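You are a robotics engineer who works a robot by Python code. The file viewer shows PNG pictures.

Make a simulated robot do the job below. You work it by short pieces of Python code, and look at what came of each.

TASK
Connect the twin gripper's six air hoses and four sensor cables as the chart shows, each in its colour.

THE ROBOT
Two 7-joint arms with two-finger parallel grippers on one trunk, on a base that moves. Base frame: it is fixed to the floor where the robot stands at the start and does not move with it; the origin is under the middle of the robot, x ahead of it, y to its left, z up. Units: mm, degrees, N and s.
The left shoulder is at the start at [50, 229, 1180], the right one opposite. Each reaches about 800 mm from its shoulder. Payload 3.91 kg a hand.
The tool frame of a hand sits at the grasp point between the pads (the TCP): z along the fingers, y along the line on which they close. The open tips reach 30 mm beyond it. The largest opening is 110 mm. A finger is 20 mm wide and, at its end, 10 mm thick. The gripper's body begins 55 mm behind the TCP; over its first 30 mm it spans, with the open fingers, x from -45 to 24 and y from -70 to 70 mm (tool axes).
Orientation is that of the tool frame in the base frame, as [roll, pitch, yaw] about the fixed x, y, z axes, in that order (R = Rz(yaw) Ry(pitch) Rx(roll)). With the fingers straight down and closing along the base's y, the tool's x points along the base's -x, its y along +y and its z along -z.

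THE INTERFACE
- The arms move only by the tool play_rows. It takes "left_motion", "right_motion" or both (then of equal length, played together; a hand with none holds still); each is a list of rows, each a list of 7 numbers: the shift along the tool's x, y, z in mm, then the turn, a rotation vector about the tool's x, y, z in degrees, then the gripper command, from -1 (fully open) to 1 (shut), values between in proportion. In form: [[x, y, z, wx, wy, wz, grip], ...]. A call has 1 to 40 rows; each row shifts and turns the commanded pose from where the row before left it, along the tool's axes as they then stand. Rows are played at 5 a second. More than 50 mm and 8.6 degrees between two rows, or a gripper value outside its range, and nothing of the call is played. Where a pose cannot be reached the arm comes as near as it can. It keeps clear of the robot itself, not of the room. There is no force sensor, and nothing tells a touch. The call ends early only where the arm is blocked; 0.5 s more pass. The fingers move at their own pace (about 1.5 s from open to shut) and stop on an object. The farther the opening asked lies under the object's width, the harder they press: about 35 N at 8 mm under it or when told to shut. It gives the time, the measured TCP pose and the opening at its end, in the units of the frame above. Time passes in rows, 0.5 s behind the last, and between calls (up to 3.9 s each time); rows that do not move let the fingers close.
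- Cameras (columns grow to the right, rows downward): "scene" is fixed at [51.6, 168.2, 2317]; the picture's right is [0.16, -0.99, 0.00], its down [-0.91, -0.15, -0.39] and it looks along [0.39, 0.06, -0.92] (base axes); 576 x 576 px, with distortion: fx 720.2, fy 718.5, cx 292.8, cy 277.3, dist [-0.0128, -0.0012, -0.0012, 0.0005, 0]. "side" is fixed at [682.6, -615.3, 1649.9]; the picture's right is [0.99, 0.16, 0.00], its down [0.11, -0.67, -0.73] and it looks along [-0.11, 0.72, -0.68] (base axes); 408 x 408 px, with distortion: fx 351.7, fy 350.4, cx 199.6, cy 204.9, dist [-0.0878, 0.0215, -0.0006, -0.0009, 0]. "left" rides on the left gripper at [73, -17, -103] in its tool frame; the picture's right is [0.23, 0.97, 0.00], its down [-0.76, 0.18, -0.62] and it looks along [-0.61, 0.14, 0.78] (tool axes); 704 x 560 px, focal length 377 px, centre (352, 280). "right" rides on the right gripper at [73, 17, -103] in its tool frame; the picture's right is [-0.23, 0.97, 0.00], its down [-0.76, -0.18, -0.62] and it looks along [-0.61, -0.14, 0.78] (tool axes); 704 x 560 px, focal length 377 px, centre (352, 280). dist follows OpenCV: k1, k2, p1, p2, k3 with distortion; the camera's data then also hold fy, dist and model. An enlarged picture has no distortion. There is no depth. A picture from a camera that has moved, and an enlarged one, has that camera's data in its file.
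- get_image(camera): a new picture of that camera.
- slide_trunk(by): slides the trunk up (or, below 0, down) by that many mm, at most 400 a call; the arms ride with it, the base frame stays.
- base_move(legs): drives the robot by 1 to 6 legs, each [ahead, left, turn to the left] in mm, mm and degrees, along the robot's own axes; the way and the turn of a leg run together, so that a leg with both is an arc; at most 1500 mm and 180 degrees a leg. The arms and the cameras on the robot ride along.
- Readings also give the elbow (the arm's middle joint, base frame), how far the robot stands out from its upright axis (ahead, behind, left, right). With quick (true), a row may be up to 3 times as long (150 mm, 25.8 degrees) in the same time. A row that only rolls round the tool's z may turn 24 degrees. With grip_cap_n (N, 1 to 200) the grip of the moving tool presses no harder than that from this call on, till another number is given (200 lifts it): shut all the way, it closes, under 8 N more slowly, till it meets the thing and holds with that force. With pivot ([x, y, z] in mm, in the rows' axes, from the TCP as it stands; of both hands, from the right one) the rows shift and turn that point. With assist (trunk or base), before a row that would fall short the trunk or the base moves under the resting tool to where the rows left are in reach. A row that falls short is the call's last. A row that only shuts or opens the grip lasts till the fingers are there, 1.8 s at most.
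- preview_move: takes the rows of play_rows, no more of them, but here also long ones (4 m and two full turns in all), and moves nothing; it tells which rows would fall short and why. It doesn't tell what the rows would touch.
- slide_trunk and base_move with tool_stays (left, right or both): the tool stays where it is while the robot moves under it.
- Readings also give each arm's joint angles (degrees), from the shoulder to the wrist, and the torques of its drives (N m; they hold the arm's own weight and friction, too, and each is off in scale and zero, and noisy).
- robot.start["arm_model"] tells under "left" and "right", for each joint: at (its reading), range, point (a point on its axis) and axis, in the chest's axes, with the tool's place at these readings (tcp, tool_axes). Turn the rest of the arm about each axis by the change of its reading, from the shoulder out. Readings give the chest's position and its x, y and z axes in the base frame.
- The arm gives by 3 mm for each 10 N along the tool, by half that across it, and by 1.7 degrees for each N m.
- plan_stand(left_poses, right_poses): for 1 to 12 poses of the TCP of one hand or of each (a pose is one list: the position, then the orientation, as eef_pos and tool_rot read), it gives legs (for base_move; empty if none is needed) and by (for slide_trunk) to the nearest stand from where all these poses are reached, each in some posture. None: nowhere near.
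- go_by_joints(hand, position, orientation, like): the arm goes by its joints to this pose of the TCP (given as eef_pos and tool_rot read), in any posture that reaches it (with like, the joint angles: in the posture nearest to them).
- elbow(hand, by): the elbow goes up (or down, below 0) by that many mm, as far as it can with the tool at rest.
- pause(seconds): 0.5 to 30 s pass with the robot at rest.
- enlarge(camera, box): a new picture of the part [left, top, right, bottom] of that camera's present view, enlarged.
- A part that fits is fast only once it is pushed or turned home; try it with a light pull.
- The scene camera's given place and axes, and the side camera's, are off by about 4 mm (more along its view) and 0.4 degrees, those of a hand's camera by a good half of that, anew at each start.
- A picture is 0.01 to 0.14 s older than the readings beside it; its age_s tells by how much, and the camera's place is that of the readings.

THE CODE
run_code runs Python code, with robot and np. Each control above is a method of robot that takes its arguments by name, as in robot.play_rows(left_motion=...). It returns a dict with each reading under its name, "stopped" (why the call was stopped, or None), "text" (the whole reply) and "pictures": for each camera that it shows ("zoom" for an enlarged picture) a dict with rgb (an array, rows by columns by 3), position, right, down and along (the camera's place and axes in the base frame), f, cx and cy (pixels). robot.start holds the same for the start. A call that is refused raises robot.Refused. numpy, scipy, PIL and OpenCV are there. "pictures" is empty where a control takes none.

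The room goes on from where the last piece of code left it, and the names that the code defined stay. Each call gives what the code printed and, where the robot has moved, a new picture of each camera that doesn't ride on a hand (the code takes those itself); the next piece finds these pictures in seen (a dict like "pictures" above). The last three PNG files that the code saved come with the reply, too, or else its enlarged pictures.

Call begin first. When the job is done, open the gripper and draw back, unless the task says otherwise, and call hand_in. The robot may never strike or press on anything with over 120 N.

Request:
begin()

```text
The code runs in /workdir/runs/start0.
time_s: 0.0
left_eef_pos: [339.8, 240.9, 1115.2]
left_tool_rot: [180.0, 0.0, 179.9]
left_width: 110.0
left_joint angles: [-20.7, 131.2, 34.8, 125.2, -53.9, 74.6, -129.8]
left_joint torques: [8.04, 4.7, 4.7, -3.65, -0.05, 0.01, -0.01]
left_elbow: [139.0, 455.1, 1372.9]
right_eef_pos: [274.3, -86.4, 1179.2]
right_tool_rot: [179.9, 0.1, 179.9]
right_width: 109.9
right_joint angles: [112.4, 31.7, -71.7, 123.0, -56.8, 103.1, -81.6]
right_joint torques: [8.53, -0.57, 4.5, -2.52, -0.24, -0.02, 0.07]
right_elbow: [303.3, -375.4, 1290.3]
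trunk travel left (down, up): [-400.0, 103.0]
robot x, y, heading: [2.1, -1.2, 0.1]
stands out: [388.0, 295.0, 527.0, 441.0]
chest position: [0.7, 0.6, 1181.2]
chest axes: [[1.0, 0.0, 0.0], [0.0, 1.0, 0.0], [0.0, 0.0, 1.0]]
at 0 s; pictures: scene, side
```

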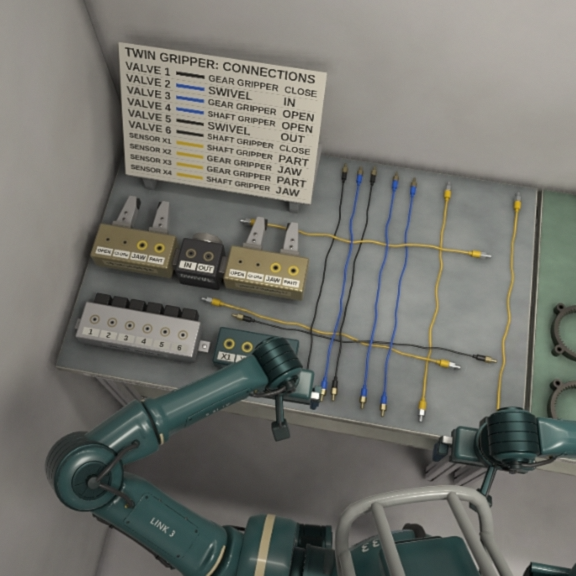

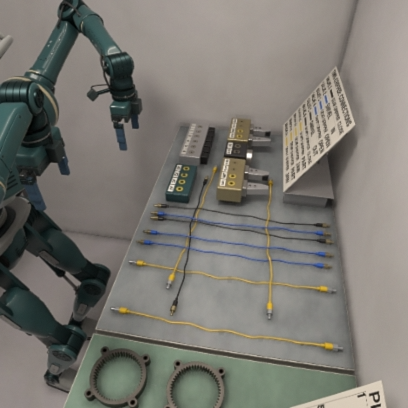

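```python
from PIL import Image
def sv(p,name):
    Image.fromarray(p['rgb']).save(name)
r=robot.enlarge(camera='scene',box=[110,30,340,220]); sv(r['pictures']['zoom'],'a.png')
print(r['text'])
r=robot.enlarge(camera='scene',box=[70,180,320,390]); sv(r['pictures']['zoom'],'b.png')
r=robot.enlarge(camera='scene',box=[270,150,550,430]); sv(r['pictures']['zoom'],'c.png')
print({k:v for k,v in r['pictures']['zoom'].items() if k!='rgb'}, r['pictures']['zoom']['rgb'].shape)
print(robot.start.keys()); print(robot.start['arm_model'])
```

```text
2.50 times; it has an f, cx and cy of its own
{'position': array([  51.6,  168.2, 2317. ]), 'right': array([ 0.1591, -0.9873,  0.    ]), 'down': array([-0.9072, -0.1462, -0.3945]), 'along': array([ 0.3895,  0.0628, -0.9189]), 'f': 1474.9, 'cx': 47.3, 'cy': 261.3, 'age_s': 0.013} (576, 576, 3)
dict_keys(['stopped', 'text', 'time_s', 'left_eef_pos', 'left_tool_rot', 'left_width', 'left_joint angles', 'left_joint torques', 'left_elbow', 'right_eef_pos', 'right_tool_rot', 'right_width', 'right_joint angles', 'right_joint torques', 'right_elbow', 'trunk travel left (down, up)', 'robot x, y, heading', 'stands out', 'chest position', 'chest axes', 'pictures', 'arm_model'])
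{'left': {'at': [-20.68, 131.23, 34.77, 125.21, -53.93, 74.64, -129.8], 'range': [[-66.0, 170.0], [-23.0, 147.0], [-147.0, 147.0], [2.0, 144.0], [-164.0, 164.0], [-115.0, 115.0], [-172.0, 172.0]], 'point': [[50.0, 164.6, 0.0], [50.0, 229.0, 0.0], [71.7, 298.9, 57.3], [140.6, 454.6, 193.4], [214.3, 391.4, 179.3], [340.2, 240.3, 125.3], [340.2, 240.3, 70.3]], 'axis': [[0.0, -1.0, 0.0], [0.9355, 0.0, -0.3532], [-0.2328, -0.752, -0.6167], [0.3153, 0.5415, -0.7794], [-0.6174, 0.7407, 0.2648], [0.7682, 0.6402, 0.0002], [-0.0001, -0.0001, 1.0]], 'slides': [False, False, False, False, False, False, False], 'tcp': [340.2, 240.4, -64.7], 'tool_axes': [[-1.0, -0.0002, -0.0001], [-0.0002, 1.0, 0.0001], [0.0001, 0.0001, -1.0]]}, 'right': {'at': [112.38, 31.68, -71.67, 122.98, -56.79, 103.11, -81.61], 'range': [[-66.0, 170.0], [-23.0, 147.0], [-147.0, 147.0], [2.0, 144.0], [-164.0, 164.0], [-115.0, 115.0], [-172.0, 172.0]], 'point': [[50.0, -164.6, 0.0], [50.0, -229.0, 0.0], [123.2, -277.8, 30.1], [300.8, -375.7, 110.0], [304.0, -283.2, 142.5], [275.1, -86.6, 188.8], [275.1, -86.6, 133.8]], 'axis': [[0.0, -1.0, 0.0], [0.3807, 0.0, -0.9247], [0.7869, -0.5252, 0.324], [-0.5141, -0.2676, 0.8149], [-0.142, 0.9635, 0.2268], [-0.9893, -0.1459, 0.0001], [-0.0001, 0.0, -1.0]], 'slides': [False, False, False, False, False, False, False], 'tcp': [275.1, -86.6, -1.2], 'tool_axes': [[-1.0, 0.0, 0.0001], [0.0, 1.0, 0.0], [-0.0001, 0.0, -1.0]]}}
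at 0 s; pictures: a.png, b.png, c.png
```

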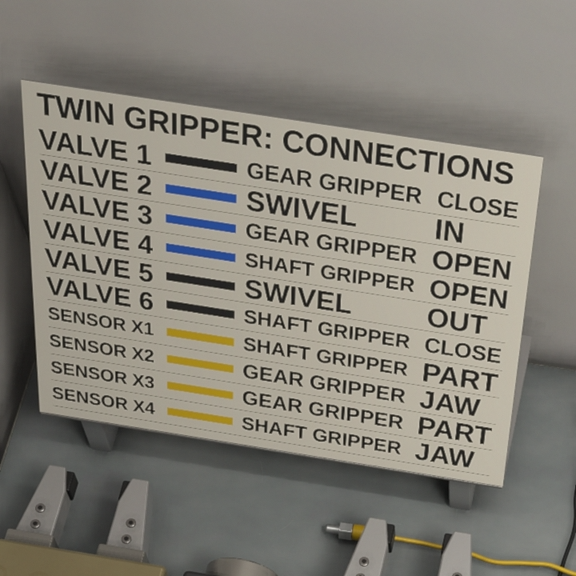

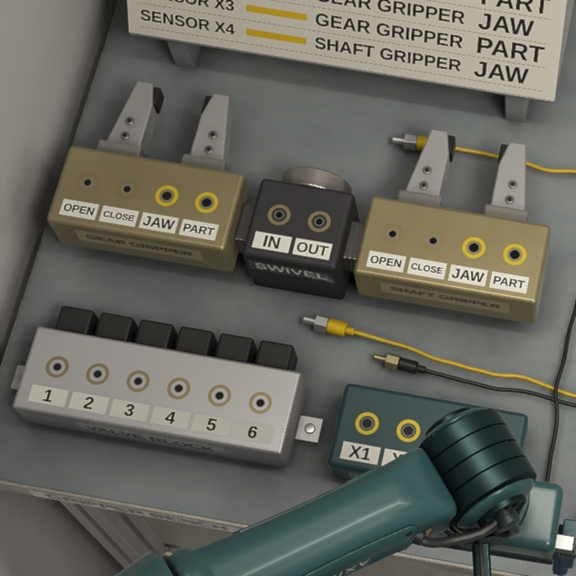

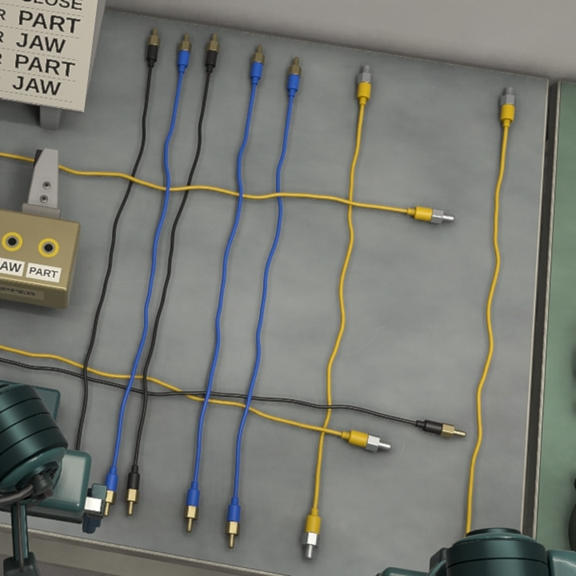

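```python
r=robot.get_image(camera='left'); pl=r['pictures']['left']; sv(pl,'a.png')
r=robot.get_image(camera='right'); pr=r['pictures']['right']; sv(pr,'b.png')
r=robot.enlarge(camera='side',box=[150,100,290,240]); sv(r['pictures']['zoom'],'c.png')
print({k:v for k,v in pl.items() if k!='rgb'})
print({k:v for k,v in robot.start['pictures']['scene'].items() if k!='rgb'})
print(r.keys())
```

```text
{'position': array([ 267.3,  223.2, 1217.8]), 'right': array([-2.261e-01,  9.741e-01,  1.000e-04]), 'down': array([0.761 , 0.1766, 0.6243]), 'along': array([ 0.6081,  0.1413, -0.7812]), 'f': 376.9, 'cx': 352.0, 'cy': 280.0, 'age_s': 0.014}
{'position': array([  51.6,  168.2, 2317. ]), 'right': array([ 0.1591, -0.9873,  0.    ]), 'down': array([-0.9072, -0.1462, -0.3945]), 'along': array([ 0.3895,  0.0628, -0.9189]), 'f': 720.2, 'cx': 292.8, 'cy': 277.3, 'fy': 718.5, 'dist': array([-0.0128, -0.0012, -0.0012,  0.0005,  0.    ]), 'model': 'radial', 'age_s': 0.013}
dict_keys(['stopped', 'text', '2.87 times; it has an f, cx and cy of its own', 'pictures'])
at 0 s; pictures: a.png, b.png, c.png
```

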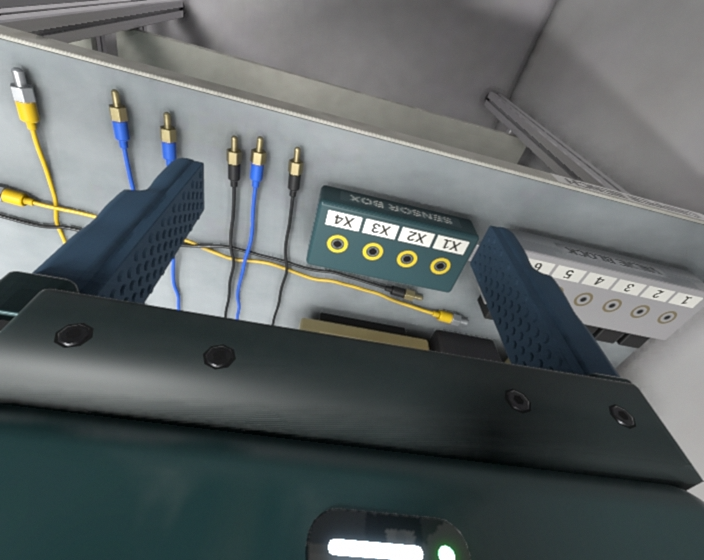

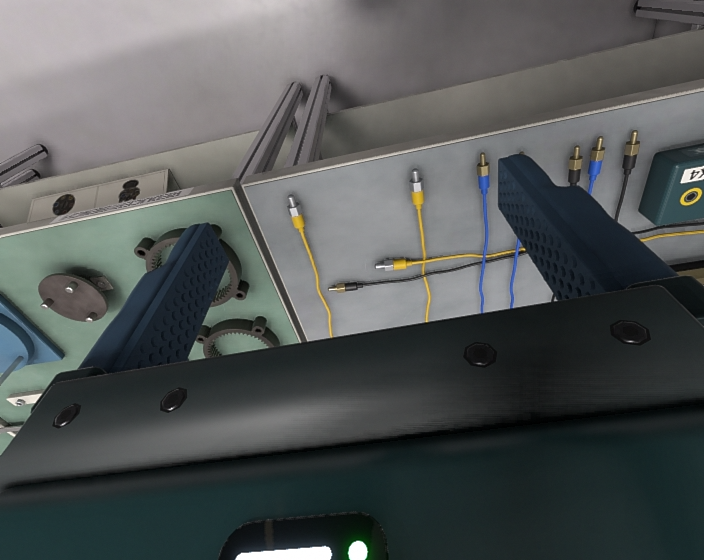

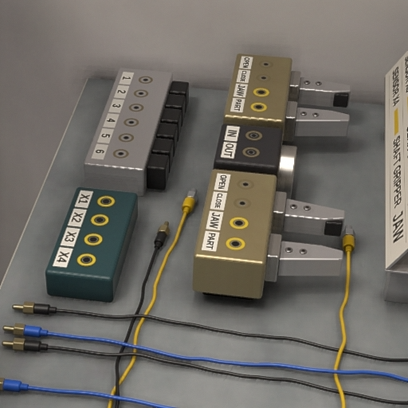

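```python
import cv2
from scipy.spatial.transform import Rotation as Rot
np.set_printoptions(precision=2,suppress=True,linewidth=160)
def ray(p,uv):
    K=np.array([[p['f'],0,p['cx']],[0,p.get('fy',p['f']),p['cy']],[0,0,1.]])
    d=np.array(p.get('dist',np.zeros(5)),float)
    x=cv2.undistortPoints(np.array([[uv]],float),K,d)[0,0]
    v=x[0]*np.array(p['right'])+x[1]*np.array(p['down'])+np.array(p['along'])
    return np.array(p['position'],float),v/np.linalg.norm(v)
def proj(p,X):
    X=np.atleast_2d(X)-p['position']
    c=np.stack([X@p['right'],X@p['down'],X@p['along']],1)
    K=np.array([[p['f'],0,p['cx']],[0,p.get('fy',p['f']),p['cy']],[0,0,1.]])
    d=np.array(p.get('dist',np.zeros(5)),float)
    return cv2.projectPoints(c,np.zeros(3),np.zeros(3),K,d)[0][:,0]
def tri(obs):
    A=np.zeros((3,3));b=np.zeros(3);rs=[]
    for p,uv in obs:
        o,v=ray(p,uv);M=np.eye(3)-np.outer(v,v);A+=M;b+=M@o;rs.append((o,M))
    X=np.linalg.solve(A,b)
    return X,[round(float(np.linalg.norm(M@(X-o))),2) for o,M in rs]
def onz(p,uv,z):
    o,v=ray(p,uv);return o+v*(z-o[2])/v[2]
zs=r['pictures']['zoom']
zb=robot.enlarge(camera='scene',box=[70,180,320,390])['pictures']['zoom']
zc=robot.enlarge(camera='scene',box=[270,150,550,430])['pictures']['zoom']
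pts={'V1':((57,366),(145,80)),'V6':((260,403),(121,153)),'GO':((87,182),(266,65)),'GP':((206,202),(260,107)),'IN':((279,215),(254,135)),'OUT':((319,221),(252,152)),'SO':((392,233),(245,184)),'SP':((514,254),(235,243)),'X1':((367,423),(105,201)),'X2':((408,430),(100,220))}
for k,(a,b) in pts.items(): print(k,*tri([(zb,a),(zs,b)]))
print(*tri([(zb,(367,423)),(zs,(105,201)),(pl,(440,266))]))
print(*tri([(zs,(86,260)),(pl,(337,243)),(pr,(691,197))]))
print(*tri([(zc,(131,514)),(zs,(2,344)),(pl,(234,136)),(pr,(577,146))]))
print(*tri([(zc,(309,557)),(pl,(18,68)),(pr,(416,169))]))
print(*tri([(zc,(465,434)),(pr,(328,289))]))
```

```text
V1 [488.34 657.57 897.94] [4.81, 4.81]
V6 [484.67 468.3  898.36] [3.09, 3.09]
GO [658.76 667.1  931.79] [4.49, 4.49]
GP [657.35 553.37 932.41] [3.21, 3.21]
IN [654.6  483.53 933.73] [3.15, 3.15]
OUT [654.92 446.07 933.02] [3.04, 3.04]
SO [652.54 376.99 933.87] [3.8, 3.8]
SP [650.19 263.38 934.07] [3.14, 3.14]
X1 [482.29 369.79 893.75] [3.77, 3.77]
X2 [482.55 332.55 892.54] [3.25, 3.25]
[481.87 370.2  892.53] [4.38, 3.24, 1.23]
[476.81 257.14 890.61] [0.83, 1.31, 1.85]
[405.7  141.52 856.17] [5.72, 1.68, 0.79, 3.89]
[391.19 -38.42 855.99] [5.56, 2.47, 3.6]
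[ 554.47 -190.29  838.86] [0.2, 0.2]
at 0 s; pictures: 008_zoom.png, 009_zoom.png
```

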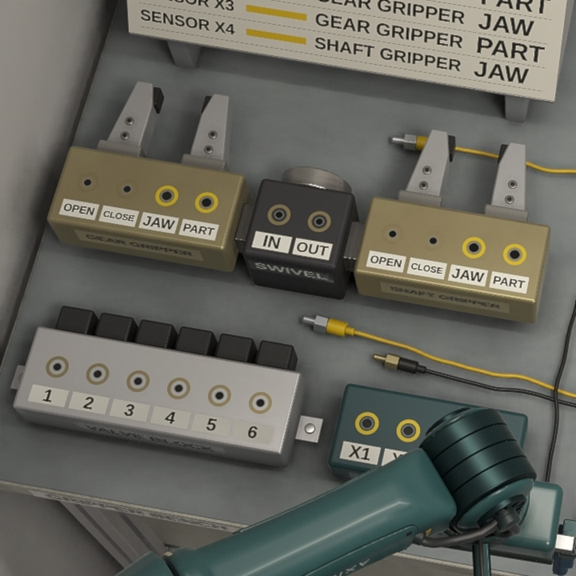

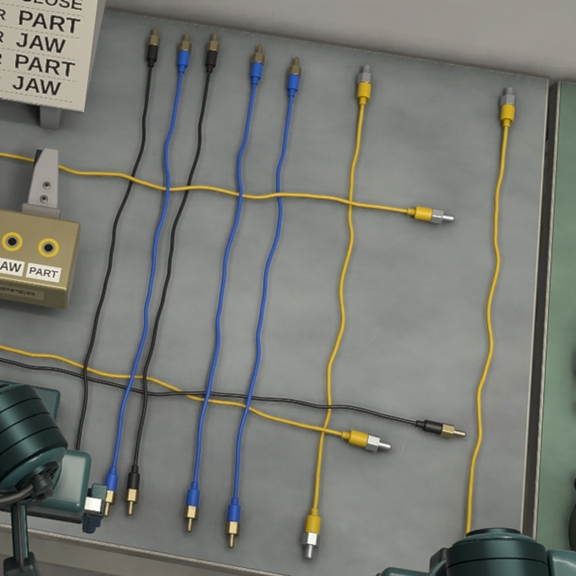

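```python
sc=robot.start['pictures']['scene']; sd=robot.start['pictures']['side']
for uv in [(565,0),(530,45),(495,95)]: print('floor?',onz(pl,uv,0))
for uv in [(100,425),(60,500),(20,575)]: print('floor sc',onz(sc,uv,0))
for uv in [(0,190),(100,232),(140,235)]: print('floor sd',onz(sd,uv,0))
for uv in [(55,367),(120,165),(540,190),(528,400),(420,437),(330,152)]: print('table',onz(sc,uv,845))
print('chart',tri([(sc,(119,42)),(sd,(335,66))]),tri([(sc,(327,72)),(sd,(355,124))]),tri([(sc,(311,204)),(sd,(283,192))]),tri([(sc,(126,175)),(sd,(284,123))]))
im=np.hstack([cv2.resize(sc['rgb'],(900,900),interpolation=cv2.INTER_CUBIC),cv2.resize(sd['rgb'],(900,900),interpolation=cv2.INTER_CUBIC)])
Image.fromarray(im).save('a.png')
sv(robot.enlarge(camera='scene',box=[310,200,450,280])['pictures']['zoom'],'b.png')
sv(robot.enlarge(camera='scene',box=[295,305,455,385])['pictures']['zoom'],'c.png')
```

```text
floor? [184.13 771.58   0.  ]
floor? [295.22 734.32   0.  ]
floor? [433.89 698.18   0.  ]
floor sc [421.7  857.61   0.  ]
floor sc [174.84 919.33   0.  ]
floor sc [-54.21 976.72  -0.  ]
floor sd [-1077.74  1063.42     0.  ]
floor sd [-181.4   782.12   -0.  ]
floor sd [ 79.59 798.14   0.  ]
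table [390.88 732.6  845.  ]
table [898.37 722.51 845.  ]
table [ 988.5  -268.88  845.  ]
table [ 478.64 -257.37  845.  ]
table [366.87 -42.84 845.  ]
table [1014.11  232.81  845.  ]
chart (array([ 970.59,  665.45, 1188.74]), [5.88, 5.88]) (array([ 964.72,  248.43, 1189.92]), [3.41, 3.41]) (array([815.6 , 250.56, 929.44]), [3.23, 3.23]) (array([822.87, 668.1 , 938.15]), [1.08, 1.08])
at 0 s; pictures: a.png, b.png, c.png
```

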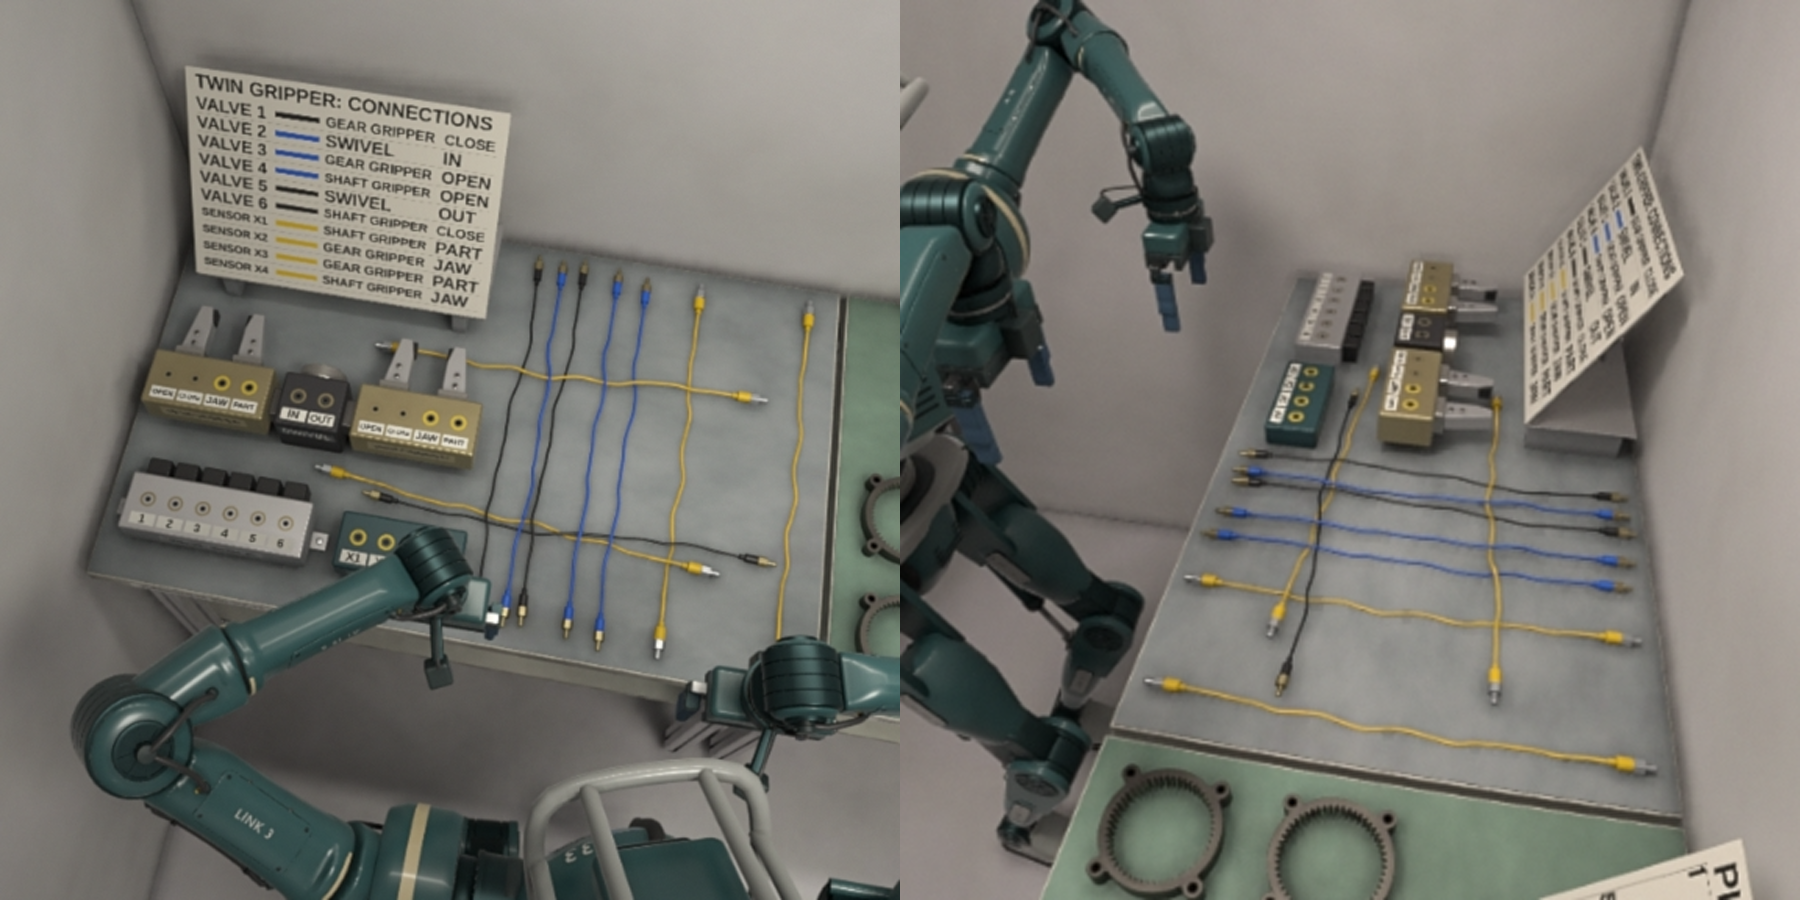

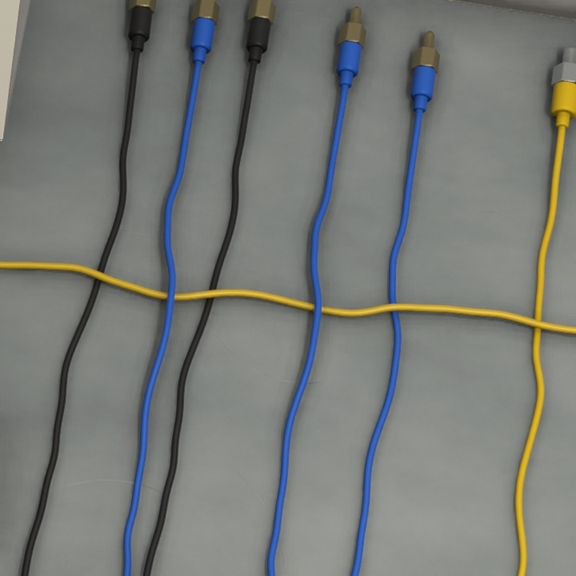

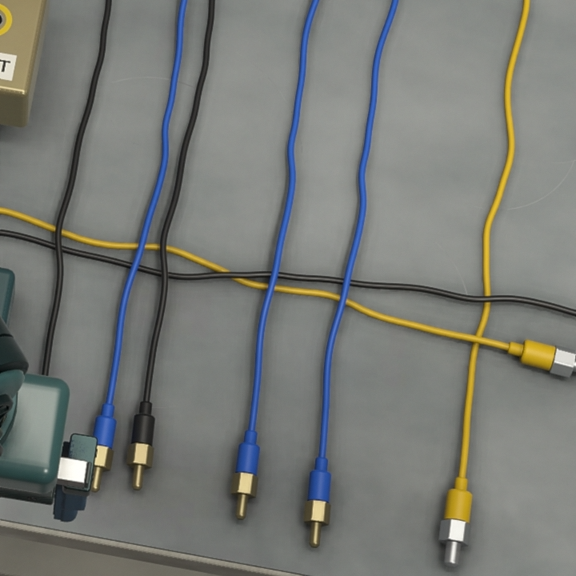

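```python
S={'last':robot.start}
GR={'left':-1.,'right':-1.}
def upd(r):
    if 'left_eef_pos' in r: S['last']=r
    if r.get('stopped'): print('STOPPED:',r['stopped'])
    return r
def pose(h,r=None):
    r=r or S['last']
    return np.array(r[h+'_eef_pos'],float),Rot.from_euler('xyz',r[h+'_tool_rot'],degrees=True).as_matrix()
def rpy(R): return Rot.from_matrix(R).as_euler('xyz',degrees=True)
def Rz(a): return Rot.from_euler('z',a,degrees=True).as_matrix()
def Ry(a): return Rot.from_euler('y',a,degrees=True).as_matrix()
def Rx(a): return Rot.from_euler('x',a,degrees=True).as_matrix()
RD=np.diag([-1.,1,-1])
def Rins(yaw,t=45): # fingers lean t deg from down toward heading yaw, camera on the low side
    return Rz(yaw)@Ry(-t)@RD
def Rpick(yaw,a=45): # fingers lean a deg from down toward heading yaw, camera on top
    return Rz(yaw)@Ry(-a)@Rz(180)@RD
def gcmd(w): return float(np.clip(1-2*w/110.,-1,1))
def mkrows(p0,R0,wps,g,step=40,astep=8,n=None):
    rows=[]
    for (p1,R1) in wps:
        p1=np.array(p1,float)
        rv=Rot.from_matrix(R0.T@R1).as_rotvec()
        k=n or max(1,int(np.ceil(max(np.linalg.norm(p1-p0)/step,np.degrees(np.linalg.norm(rv))/astep))))
        Rc=R0.copy();dR=Rot.from_rotvec(rv/k).as_matrix()
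        for i in range(k):
            rows.append([*map(float,Rc.T@(p1-p0)/k),*map(float,np.degrees(rv/k)),float(g)]);Rc=Rc@dR
        p0,R0=p1,R1
    return rows
def play(h,rows,**kw):
    for i in range(0,len(rows),40):
        r=upd(robot.play_rows(**{h+'_motion':rows[i:i+40]},**kw))
        if r.get('stopped'): break
    return r
def goto(h,p,R=None,g=None,step=40,astep=8,v=True,**kw):
    p0,R0=pose(h)
    if R is None: R=R0
    if g is not None: GR[h]=g
    r=play(h,mkrows(p0,R0,[(p,R)],GR[h],step,astep),**kw)
    p1,R1=pose(h)
    if v: print(h,'at',p1,'err',p1-np.array(p),'ang',round(np.degrees(Rot.from_matrix(R.T@R1).magnitude()),2),'w',r[h+'_width'],'q',np.round(r[h+'_joint angles']),'elb',np.round(r[h+'_elbow']))
    return r
def img(h):
    r=robot.get_image(camera=h); p=r['pictures'][h]; p=dict(p)
    if h in('left','right'): p['pose']=pose(h);p['hand']=h
    return p
r=goto('left',[480,420,1100],Rins(0,0))
print(r['text']); print(r['left_eef_pos'],r['left_tool_rot'])
p=img('left');sv(p,'a.png');print({k:v for k,v in p.items() if k!='rgb'})
print(robot.get_image(camera='left')['text'])
```

```text
left at [ 479.   421.3 1098.4] err [-1.   1.3 -1.6] ang 0.24 w 110.0 q [ -38.  128.   30.   83.  -59.   81. -168.] elb [ 187.  468. 1325.]
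time_s: 1.7
left_eef_pos: [479.0, 421.3, 1098.4]
left_tool_rot: [-179.9, -0.1, 179.8]
left_width: 110.0
left_joint angles: [-37.9, 128.0, 30.2, 82.8, -58.8, 81.2, -167.9]
left_joint torques: [12.06, 6.54, 5.25, -2.84, -0.16, -0.07, 0.0]
left_elbow: [186.6, 468.0, 1325.1]
right_eef_pos: [274.2, -86.5, 1179.2]
right_tool_rot: [179.9, 0.1, 179.9]
right_width: 109.9
right_joint angles: [112.4, 31.7, -71.7, 123.0, -56.8, 103.1, -81.6]
right_joint torques: [8.39, -0.83, 4.4, -2.73, -0.21, 0.01, 0.06]
right_elbow: [303.3, -375.4, 1290.3]
left joints allow a turn about the tool's z of: [0.0, -350.0]
trunk travel left (down, up): [-400.0, 103.0]
robot x, y, heading: [2.1, -1.2, 0.1]
stands out: [525.0, 295.0, 536.0, 441.0]
chest position: [0.7, 0.6, 1181.2]
chest axes: [[1.0, 0.0, 0.0], [0.0, 1.0, 0.0], [0.0, 0.0, 1.0]]
[479.0, 421.3, 1098.4] [-179.9, -0.1, 179.8]
{'position': array([ 406.6,  403.5, 1202.5]), 'right': array([-0.23,  0.97, -0.  ]), 'down': array([0.76, 0.18, 0.62]), 'along': array([ 0.61,  0.14, -0.78]), 'f': 376.9, 'cx': 352.0, 'cy': 280.0, 'age_s': 0.045, 'pose': (array([ 479. ,  421.3, 1098.4]), array([[-1.,  0., -0.],
       [ 0.,  1., -0.],
       [ 0., -0., -1.]])), 'hand': 'left'}
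taken
at 2 s; pictures: scene, side, a.png
```

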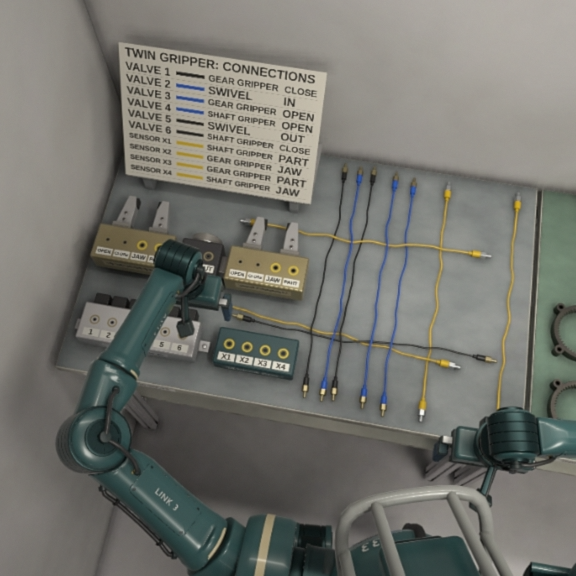

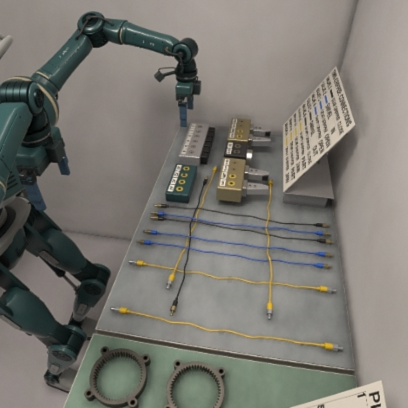

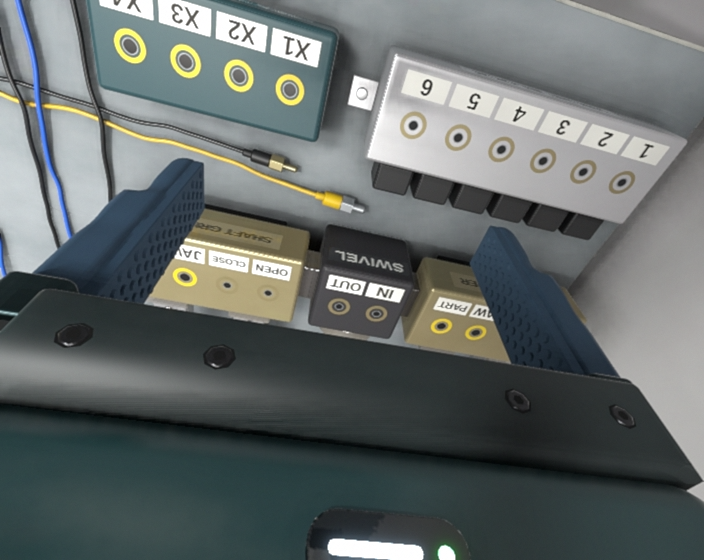

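```python
AM=robot.start['arm_model']
from scipy.optimize import least_squares
def fk(h,q,full=False):
    m=AM[h];R=np.eye(3);t=np.zeros(3);pts=[];ax=[]
    for i in range(7):
        a=np.array(m['axis'][i]);a=a/np.linalg.norm(a);c=np.array(m['point'][i])
        pts.append(R@c+t);ax.append(R@a)
        th=np.radians(q[i]-m['at'][i]);K=np.array([[0,-a[2],a[1]],[a[2],0,-a[0]],[-a[1],a[0],0]])
        Ri=np.eye(3)+np.sin(th)*K+(1-np.cos(th))*K@K
        t=t+R@(c-Ri@c);R=R@Ri
    p=R@np.array(m['tcp'])+t;Rt=R@np.array(m['tool_axes']).T
    return (p,Rt,np.array(pts),np.array(ax)) if full else (p,Rt)
def chest(r=None):
    r=r or S['last'];return np.array(r['chest position'],float),np.array(r['chest axes'],float).T
def fkw(h,q,ch=None):
    c,C=ch or chest();p,R,pts,ax=fk(h,q,True);return C@p+c,C@R,pts@C.T+c
def ik(h,p,R,q0,ch=None,it=60):
    c,C=ch or chest();p=C.T@(np.array(p,float)-c);R=C.T@R
    rg=np.array(AM[h]['range']);q=np.array(q0,float)
    for k in range(it):
        pp,RR,pts,ax=fk(h,q,True)
        e=np.r_[(p-pp)/300,Rot.from_matrix(R@RR.T).as_rotvec()]
        if np.linalg.norm(e)<1e-4:break
        J=np.vstack([np.cross(ax,pp-pts).T/300,ax.T])
        dq=J.T@np.linalg.solve(J@J.T+1e-3*np.eye(6),e)
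        m=np.abs(dq).max()
        if m>0.4:dq*=0.4/m
        q=np.clip(q+np.degrees(dq),rg[:,0],rg[:,1])
    return q,np.linalg.norm(e)
rng=np.random.default_rng(0)
def margin(h,q):
    rg=np.array(AM[h]['range']);return np.minimum(q-rg[:,0],rg[:,1]-q).min()
def iks(h,p,R,ch=None,n=30):
    rg=np.array(AM[h]['range']);out=[]
    for i in range(n):
        q,e=ik(h,p,R,rng.uniform(rg[:,0],rg[:,1]),ch)
        if e<1e-3: out.append((margin(h,q),q,fkw(h,q,ch)[2][3]))
    return sorted(out,key=lambda x:-x[0])
def show(h,p,R,ch=None,k=4,n=40):
    o=iks(h,p,R,ch,n);print(h,np.round(p),len(o))
    for m,q,e in o[:k]:print('   m',round(m),'q',np.round(q),'elb',np.round(e))
print(fkw('left',S['last']['left_joint angles'])[0],pose('left')[0])
for h in ('left','right'): print(h,fk(h,np.zeros(7),True))
ch=(np.array([100,150,1181.]),np.eye(3))
show('left',[642,667,975],Rins(20),ch)
show('left',[470,600,940],Rins(20),ch)
show('left',[440,150,875],Rpick(180),ch)
show('right',[780,100,875],Rpick(0),ch)
show('right',[650,400,975],Rins(60),ch)
show('right',[480,560,940],Rins(75),ch)
```

```text
[ 480.71  421.15 1100.94] [ 479.   421.3 1098.4]
left (array([  49.99,  229.26, -800.02]), array([[-1.,  0.,  0.],
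       [ 0.,  1.,  0.],
       [-0.,  0., -1.]]), array([[  50.  ,  164.6 ,    0.  ],
       [  50.  ,  229.  ,    0.  ],
       [  50.06,  229.01,  -92.95],
       [  70.01,  229.07, -310.01],
       [  50.03,  229.07, -406.06],
       [  50.  ,  229.13, -610.02],
       [  50.  ,  229.15, -665.02]]), array([[ 0., -1.,  0.],
       [ 1.,  0., -0.],
       [ 0., -0.,  1.],
       [-0., -1., -0.],
       [ 0., -0.,  1.],
       [-0., -1., -0.],
       [-0., -0.,  1.]]))
right (array([  49.87, -228.98, -800.12]), array([[-1., -0., -0.],
       [-0.,  1., -0.],
       [ 0., -0., -1.]]), array([[  50.  , -164.6 ,    0.  ],
       [  50.  , -229.  ,    0.  ],
       [  49.96, -228.96,  -92.98],
       [  69.88, -228.97, -310.04],
       [  49.91, -229.05, -406.08],
       [  49.87, -228.98, -610.12],
       [  49.87, -228.97, -665.12]]), array([[ 0., -1.,  0.],
       [-1.,  0.,  0.],
       [-0., -0., -1.],
       [ 0., -1., -0.],
       [-0.,  0., -1.],
       [-0., -1.,  0.],
       [-0., -0., -1.]]))
left [642 667 975] 19
   m 50 q [ 58.  78. -65.  94.  51. -49.  49.] elb [ 223.  679. 1145.]
   m 50 q [ 38.  75. -40.  94.  48. -54.  44.] elb [ 220.  674. 1115.]
   m 42 q [ 20.  47.   4.  94.  33. -73.  19.] elb [240. 607. 990.]
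   m 36 q [  74.   79.  -85.   94. -128.   46. -128.] elb [ 226.  680. 1162.]
left [470 600 940] 21
   m 11 q [ 55. 103. -85. 133.  23. -47.  85.] elb [ 110.  686. 1211.]
   m 11 q [-26. 132. -30. 133.  -8. -40. 149.] elb [ 254.  614. 1355.]
   m 11 q [  9.  -5.  47. 133.  11. -95. -25.] elb [213. 368. 877.]
   m 11 q [-16. 122. -32. 133.   2. -39. 130.] elb [ 209.  647. 1327.]
left [440 150 875] 14
   m 27 q [  81.    7. -109.   74.  -52.   88. -120.] elb [ 455.  401. 1124.]
   m 26 q [  80.    8. -108.   74.  127.  -89.   60.] elb [ 454.  402. 1121.]
   m 17 q [  70.   10.  -93.   74.  -66.   98. -115.] elb [ 440.  411. 1075.]
   m 10 q [  63.    9.  -82.   74.  104. -105.   68.] elb [ 426.  410. 1042.]
right [780 100 875] 19
   m 31 q [  63.    8.  -74.   57.   24.  -57. -120.] elb [ 429. -105. 1046.]
   m 30 q [  59.    7.  -67.   57.   19.  -58. -124.] elb [ 421.  -99. 1030.]
   m 30 q [  83.    7. -115.   57. -132.   45.   81.] elb [ 457.  -98. 1135.]
   m 29 q [  56.    6.  -60.   57.   15.  -59. -128.] elb [ 414.  -92. 1018.]
right [650 400 975] 1
   m 8 q [ 78. -15. -86.  50.  72. -43.   7.] elb [ 439.   20. 1123.]
right [480 560 940] 0
at 2 s; pictures: none, as the robot has not moved
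```

```python
show('left',[520,450,1060],Rins(20,30),k=8)
def gj(h,p,R,like=None):
    kw={} if like is None else {'like':[float(x) for x in like]}
    r=upd(robot.go_by_joints(hand=h,position=[float(x) for x in p],orientation=[float(x) for x in rpy(R)],**kw))
    p1,R1=pose(h)
    print(h,'at',p1,'err',p1-np.array(p),'ang',round(np.degrees(Rot.from_matrix(R.T@R1).magnitude()),2),'q',np.round(r[h+'_joint angles']),'elb',np.round(r[h+'_elbow']))
    return r
q,e=ik('left',[480,420,1120],Rins(0,10),[20,90,-30,100,80,-60,40]);print(q,e)
```

```text
left [ 520  450 1060] 18
   m 39 q [ 102.   75.  -96.   99. -108.   73. -133.] elb [ 150.  523. 1200.]
   m 38 q [  91.   75.  -84.   99. -110.   76. -134.] elb [ 152.  523. 1186.]
   m 38 q [  91.   75.  -83.   99. -110.   76. -134.] elb [ 152.  523. 1185.]
   m 37 q [  84.   74.  -74.   99. -111.   78. -135.] elb [ 154.  523. 1175.]
   m 34 q [  73.   73.  -62.   99. -114.   81. -136.] elb [ 156.  521. 1159.]
   m 34 q [ 72.  73. -60.  99.  66. -81.  44.] elb [ 157.  521. 1157.]
   m 33 q [ 70.  73. -58.  99.  65. -82.  43.] elb [ 157.  520. 1154.]
   m 32 q [  68.   72.  -55.   99. -115.   83. -137.] elb [ 158.  519. 1150.]
[  70.03   60.91  -37.61   90.68   74.79 -115.     19.79] 0.00011107357466913274
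at 2 s; pictures: none, as the robot has not moved
```

```python
SV=[]
SV.append(p)
for P,R in [([520,450,1080],Rins(15,25)),([560,560,1040],Rins(20,30)),([470,590,1000],Rins(25,20)),([450,330,990],Rins(10,10)),([600,330,1030],Rins(10,25)),([560,470,1000],Rins(30,45))]:
    goto('left',P,R); SV.append(img('left'))
def mosaic(ps,name,cols=2,crop=None,sc=1):
    ims=[(q['rgb'] if isinstance(q,dict) else q) for q in ps]
    if crop: ims=[i[crop[1]:crop[3],crop[0]:crop[2]] for i in ims]
    H=max(i.shape[0] for i in ims);W=max(i.shape[1] for i in ims)
    rows=int(np.ceil(len(ims)/cols));M=np.zeros((rows*H,cols*W,3),np.uint8)
    for k,i in enumerate(ims): M[k//cols*H:k//cols*H+i.shape[0],k%cols*W:k%cols*W+i.shape[1]]=i
    if sc!=1:M=cv2.resize(M,None,fx=sc,fy=sc,interpolation=cv2.INTER_CUBIC if sc>1 else cv2.INTER_AREA)
    Image.fromarray(M).save(name)
mosaic(SV[1:],'a.png',crop=(0,0,704,380))
```

```text
left at [ 521.7  448.7 1082.2] err [ 1.7 -1.3  2.2] ang 0.45 w 110.0 q [ -32.  122.   23.   94.  -79.   56. -143.] elb [ 155.  488. 1314.]
left at [ 558.8  560.1 1040.9] err [-1.2  0.1  0.9] ang 0.2 w 110.0 q [ -47.  120.   26.   72.  -74.   46. -158.] elb [ 180.  493. 1279.]
left at [470.3 589.5 998.1] err [ 0.3 -0.5 -1.9] ang 0.36 w 110.0 q [ -35.  108.   18.   80.  -81.   56. -156.] elb [ 122.  526. 1249.]
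left at [451.1 331.3 992.2] err [1.1 1.3 2.2] ang 0.24 w 110.0 q [ -41.  128.   26.  111.  -78.   55. -129.] elb [ 191.  470. 1316.]
left at [ 599.5  328.8 1028.6] err [-0.5 -1.2 -1.4] ang 0.53 w 110.0 q [ -54.  141.   35.   84.  -75.   47. -135.] elb [ 262.  412. 1310.]
left at [ 561.1  470.5 1001.4] err [1.1 0.5 1.4] ang 0.64 w 110.0 q [ -46.  126.   18.   98. -126.   39.  -86.] elb [ 203.  473. 1296.]
at 10 s; pictures: scene, side, a.png
```

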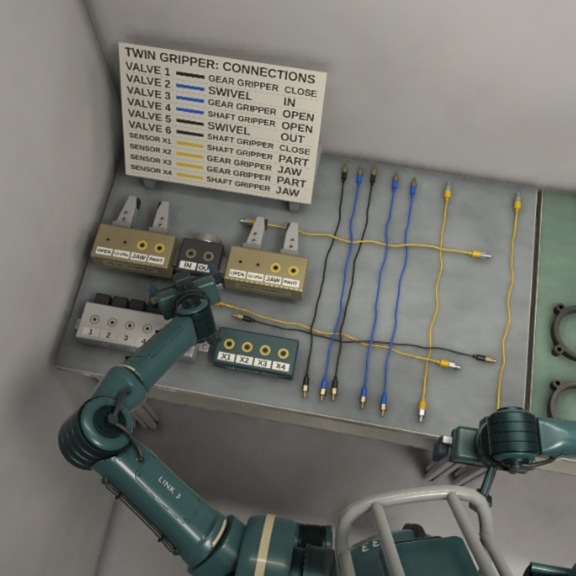

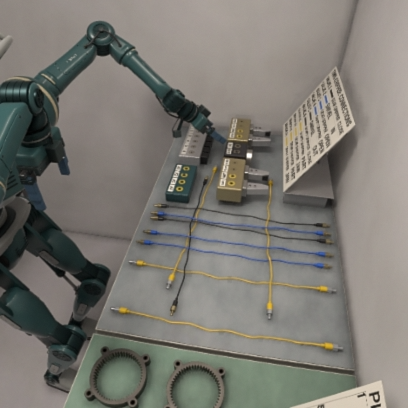

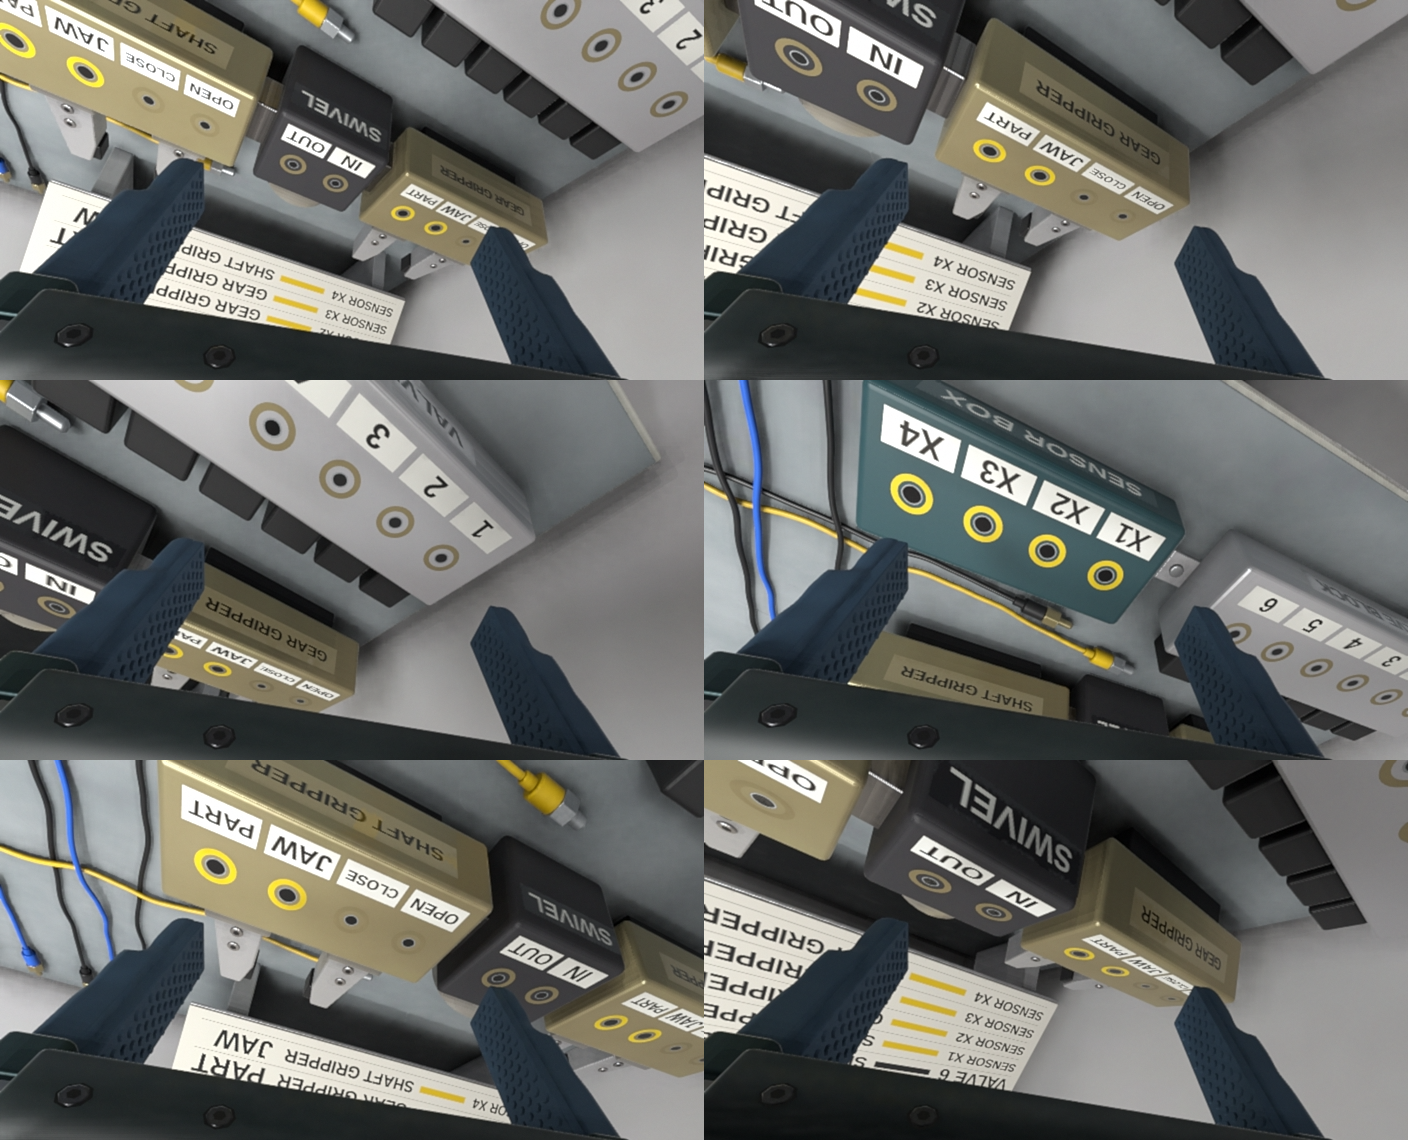

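```python
man={0:dict(X4=(130,46),X3=(185,61),X2=(239,76),X1=(290,90),V6=(413,125),V5=(458,137),V4=(502,149),V3=(543,160),V2=(583,172),V1=(622,182),SJ=(185,277),SC=(227,285),SO=(268,293),OUT=(338,306),IN=(377,314),GP=(441,326),GJ=(476,332)),
1:dict(SP=(16,41),SJ=(86,72),SC=(149,100),SO=(205,125),OUT=(293,164),IN=(336,183),GP=(402,213),GJ=(436,228),GC=(466,241),V4=(560,10),V3=(601,45),V2=(637,77),V1=(668,104)),
2:dict(OUT=(94,57),IN=(173,95),GP=(285,151),GJ=(335,175),GC=(380,197),GO=(419,216)),
3:dict(V4=(272,47),V3=(340,100),V2=(395,142),V1=(441,178),IN=(56,228),GJ=(218,289),GC=(262,306)),
4:dict(X4=(208,114),X3=(279,144),X2=(343,171),X1=(401,195),V5=(573,272),V4=(613,287),V3=(648,303)),
5:dict(SP=(215,106),SJ=(287,134),SC=(351,160),SO=(408,183),OUT=(498,218),IN=(542,235),GP=(611,262),GJ=(644,275)),
6:dict(SO=(62,40),OUT=(226,121),IN=(290,152),GP=(375,194),GJ=(412,211))}
def darkc(rgb,uv,rad=7):
    g=rgb.astype(float).mean(2);u,v=uv
    for it in range(2):
        x0,y0=int(round(u)),int(round(v))
        ys,xs=np.mgrid[max(0,y0-rad):y0+rad+1,max(0,x0-rad):x0+rad+1];w=g[ys,xs]
        cen=(np.hypot(xs-u,ys-v)<=2.5)
        lo=w[cen].min();
        th=lo+0.5*(np.percentile(w[np.hypot(xs-u,ys-v)<=rad],75)-lo)
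        m=(w<th).astype(np.uint8);n,lab=cv2.connectedComponents(m,connectivity=4)
        k=lab[cen][np.argmin(w[cen])];mm=cv2.dilate((lab==k).astype(np.uint8),np.ones((2,2),np.uint8))*0+(lab==k)
        ww=mm*(th-w);u=(ww*xs).sum()/ww.sum();v=(ww*ys).sum()/ww.sum()
    return np.array([u,v])
OBS=[]
for i,d in man.items():
    for k,uv in d.items():
        c=darkc(SV[i]['rgb'],uv,6)
        if np.linalg.norm(c-uv)>2: print('odd',i,k,uv,c); continue
        OBS.append((i,k,c+0.5))
names=['V1','V2','V3','V4','V5','V6','X1','X2','X3','X4','GO','GC','GJ','GP','IN','OUT','SO','SC','SJ','SP']
for k in names:
    o=[(SV[i],c) for i,kk,c in OBS if kk==k]
    if len(o)>1: print(k,*tri(o))
for q in SV:
    P,R=q['pose'];print(R.T@(q['position']-P),R.T@q['right'],R.T@q['along'])
```

```text
odd 4 X3 (279, 144) [282.64 145.45]
odd 5 SP (215, 106) [216.43 108.52]
odd 6 SO (62, 40) [60.35 41.26]
V1 [486.89 659.77 894.88] [0.67, 0.36, 0.34]
V2 [485.95 621.39 895.24] [0.68, 0.34, 0.35]
V3 [484.98 582.75 895.92] [0.81, 0.29, 0.5, 0.32]
V4 [484.41 545.62 894.85] [0.53, 0.51, 0.54, 0.56]
V5 [484.06 507.96 894.66] [0.21, 0.21]
X1 [482.3  371.43 887.27] [0.07, 0.07]
X2 [480.97 333.89 889.16] [0.6, 0.6]
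X4 [480.32 255.83 885.11] [0.58, 0.58]
GC [654.32 628.63 930.64] [0.56, 0.85, 0.32]
GJ [655.44 591.76 929.89] [1.15, 0.37, 1.49, 0.63, 0.94, 0.36]
GP [655.08 554.25 929.42] [0.94, 0.44, 1.46, 0.93, 0.26]
IN [652.82 484.69 930.02] [1.14, 0.26, 1.4, 0.75, 0.91, 0.35]
OUT [652.45 446.95 929.52] [0.9, 0.3, 1.42, 0.84, 0.24]
SO [651.33 377.86 929.82] [0.42, 0.74, 0.33]
SC [650.58 339.77 929.72] [0.41, 0.71, 0.32]
SJ [649.61 301.94 929.91] [0.47, 0.69, 0.34]
[  72.52  -18.23 -103.94] [0.23 0.97 0.  ] [-0.61  0.14  0.78]
[  74.67  -16.84 -102.07] [0.23 0.97 0.  ] [-0.61  0.14  0.78]
[  74.24  -16.2  -102.73] [0.23 0.97 0.  ] [-0.61  0.14  0.78]
[  72.67  -16.94 -103.35] [ 0.23  0.97 -0.  ] [-0.61  0.14  0.78]
[  74.28  -17.86 -102.24] [0.23 0.97 0.  ] [-0.61  0.14  0.78]
[  73.12  -16.53 -101.49] [0.23 0.97 0.  ] [-0.61  0.14  0.78]
[  74.25  -16.21 -101.84] [ 0.23  0.97 -0.  ] [-0.61  0.14  0.78]
at 10 s; pictures: none, as the robot has not moved
```

```python
def T(p,R):
    M=np.eye(4);M[:3,:3]=R;M[:3,3]=p;return M
def camT(q):
    R=np.stack([q['right'],q['down'],q['along']],1);u,s,vt=np.linalg.svd(R);return T(q['position'],u@vt)
def dT(x): return T(x[:3],Rot.from_rotvec(np.radians(x[3:6])).as_matrix())
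def logT(M): return np.r_[M[:3,3],np.degrees(Rot.from_matrix(M[:3,:3]).as_rotvec())]
inv=np.linalg.inv
def portsf(x):
    P={}
    for j,(ns,offs) in enumerate([(names[:6],np.arange(6)*38.),(names[6:10],np.arange(4)*38.),(names[10:],np.r_[np.arange(4)*38.,114+x[12],152+x[12],152+2*x[12]+np.arange(4)*38.])]):
        o=x[4*j:4*j+3];a=np.radians(x[4*j+3]);d=np.array([np.sin(a),-np.cos(a),0])
        for n,f in zip(ns,offs):P[n]=o+d*f*x[13]
    return P
def pj(Tc,X,f=376.9):
    c=(np.atleast_2d(X)-Tc[:3,3])@Tc[:3,:3];return c[:,:2]/c[:,2:]*f+[352,280]
def res(x):
    P=portsf(x);r=[]
    Ts=[camT(q)@dT(x[14+6*i:20+6*i]) for i,q in enumerate(SV)]
    for i,k,c in OBS:r+=list((pj(Ts[i],P[k])[0]-c)/0.3)
    r+=list((x[14:].reshape(-1,6)/[3,3,3,.5,.5,.5]).ravel());r.append((x[13]-1)/0.0001)
    return np.array(r)
x0=np.r_[487,660,895,-1,482,371,888,-1,656,667,930,-1,69,1,np.zeros(6*len(SV))]
s=least_squares(res,x0,loss='soft_l1');print(s.x[:14],np.std(res(s.x)[:2*len(OBS)])*.3)
print('cam-frame corr');print(s.x[14:].reshape(-1,6))
Tt=[camT(q)@dT(s.x[14+6*i:20+6*i]) for i,q in enumerate(SV)]
tg=[([480,420,1100],Rins(0,0)),([520,450,1080],Rins(15,25)),([560,560,1040],Rins(20,30)),([470,590,1000],Rins(25,20)),([450,330,990],Rins(10,10)),([600,330,1030],Rins(10,25)),([560,470,1000],Rins(30,45))]
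m=[T(*pose('left',robot.start))]+[T(*q['pose']) for q in SV];C=m[0];Cs=[]
for k,t in enumerate(tg):C=C@inv(m[k])@T(*t);Cs.append(C)
print('vs reading');print(np.array([logT(inv(m[k+1])@Tt[k]) for k in range(7)]))
print('vs summed cmd');print(np.array([logT(inv(Cs[k])@Tt[k]) for k in range(7)]))
print('given cam vs summed cmd');print(np.array([logT(inv(Cs[k])@camT(SV[k])) for k in range(7)]))
print('vs target');print(np.array([logT(inv(T(*tg[k]))@Tt[k]) for k in range(7)]))
```

```text
[486.85 659.31 894.69  -1.33 481.43 371.34 889.21  -1.32 657.13 667.5  929.56  -1.28  69.09   1.  ] 0.27113662290938395
cam-frame corr
[[ 0.17 -0.58  0.79  0.09 -0.1   0.04]
 [ 1.19  0.07 -0.45 -0.01 -0.22 -0.07]
 [-0.72  0.4   0.56 -0.07 -0.04 -0.06]
 [-0.66  0.37  0.25  0.11  0.19 -0.  ]
 [ 0.39  0.57  0.46  0.02  0.01 -0.39]
 [ 0.42 -0.36 -0.68  0.14 -0.14 -0.05]
 [-0.76  0.05 -1.2  -0.02  0.15 -0.04]]
vs reading
[[  72.52  -18.07 -102.96  -32.41  -25.86   73.63]
 [  75.17  -15.73 -102.46  -32.37  -25.98   73.69]
 [  73.43  -16.76 -102.54  -32.37  -25.83   73.76]
 [  72.08  -17.48 -103.38  -32.49  -25.5    73.69]
 [  73.65  -17.31 -102.23  -32.29  -25.8    73.37]
 [  73.91  -16.29 -101.79  -32.39  -25.87   73.67]
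 [  74.77  -17.11 -102.81  -32.75  -25.69   73.68]]
vs summed cmd
[[  73.4   -16.33 -101.52  -32.23  -25.91   73.81]
 [  74.03  -16.25 -102.8   -32.23  -25.86   73.39]
 [  73.29  -16.95 -103.98  -32.29  -25.52   73.62]
 [  73.46  -17.89 -103.09  -32.39  -25.53   73.74]
 [  73.74  -16.8  -103.69  -32.28  -26.03   73.26]
 [  73.77  -17.21 -103.26  -32.19  -25.54   73.6 ]
 [  73.87  -17.1  -104.4   -32.65  -25.97   73.51]]
given cam vs summed cmd
[[  73.4   -16.5  -102.5   -32.35  -25.9    73.73]
 [  73.53  -17.35 -102.41  -32.38  -25.66   73.39]
 [  74.09  -16.4  -104.17  -32.26  -25.43   73.68]
 [  74.04  -17.35 -103.05  -32.37  -25.76   73.79]
 [  74.37  -17.34 -103.7   -32.39  -25.96   73.63]
 [  72.99  -17.46 -102.96  -32.41  -25.51   73.58]
 [  73.35  -16.2  -103.43  -32.55  -26.07   73.6 ]]
vs target
[[  73.4   -16.33 -101.52  -32.23  -25.91   73.81]
 [  72.93  -18.04 -103.9   -32.46  -25.82   73.26]
 [  73.78  -16.41 -103.95  -32.42  -25.68   73.91]
 [  73.12  -17.52 -101.36  -32.49  -25.83   73.88]
 [  72.3   -16.2  -103.94  -32.37  -25.99   73.2 ]
 [  74.22  -17.75 -101.42  -32.19  -25.34   73.74]
 [  73.82  -16.51 -102.41  -32.75  -26.36   73.44]]
at 10 s; pictures: none, as the robot has not moved
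```

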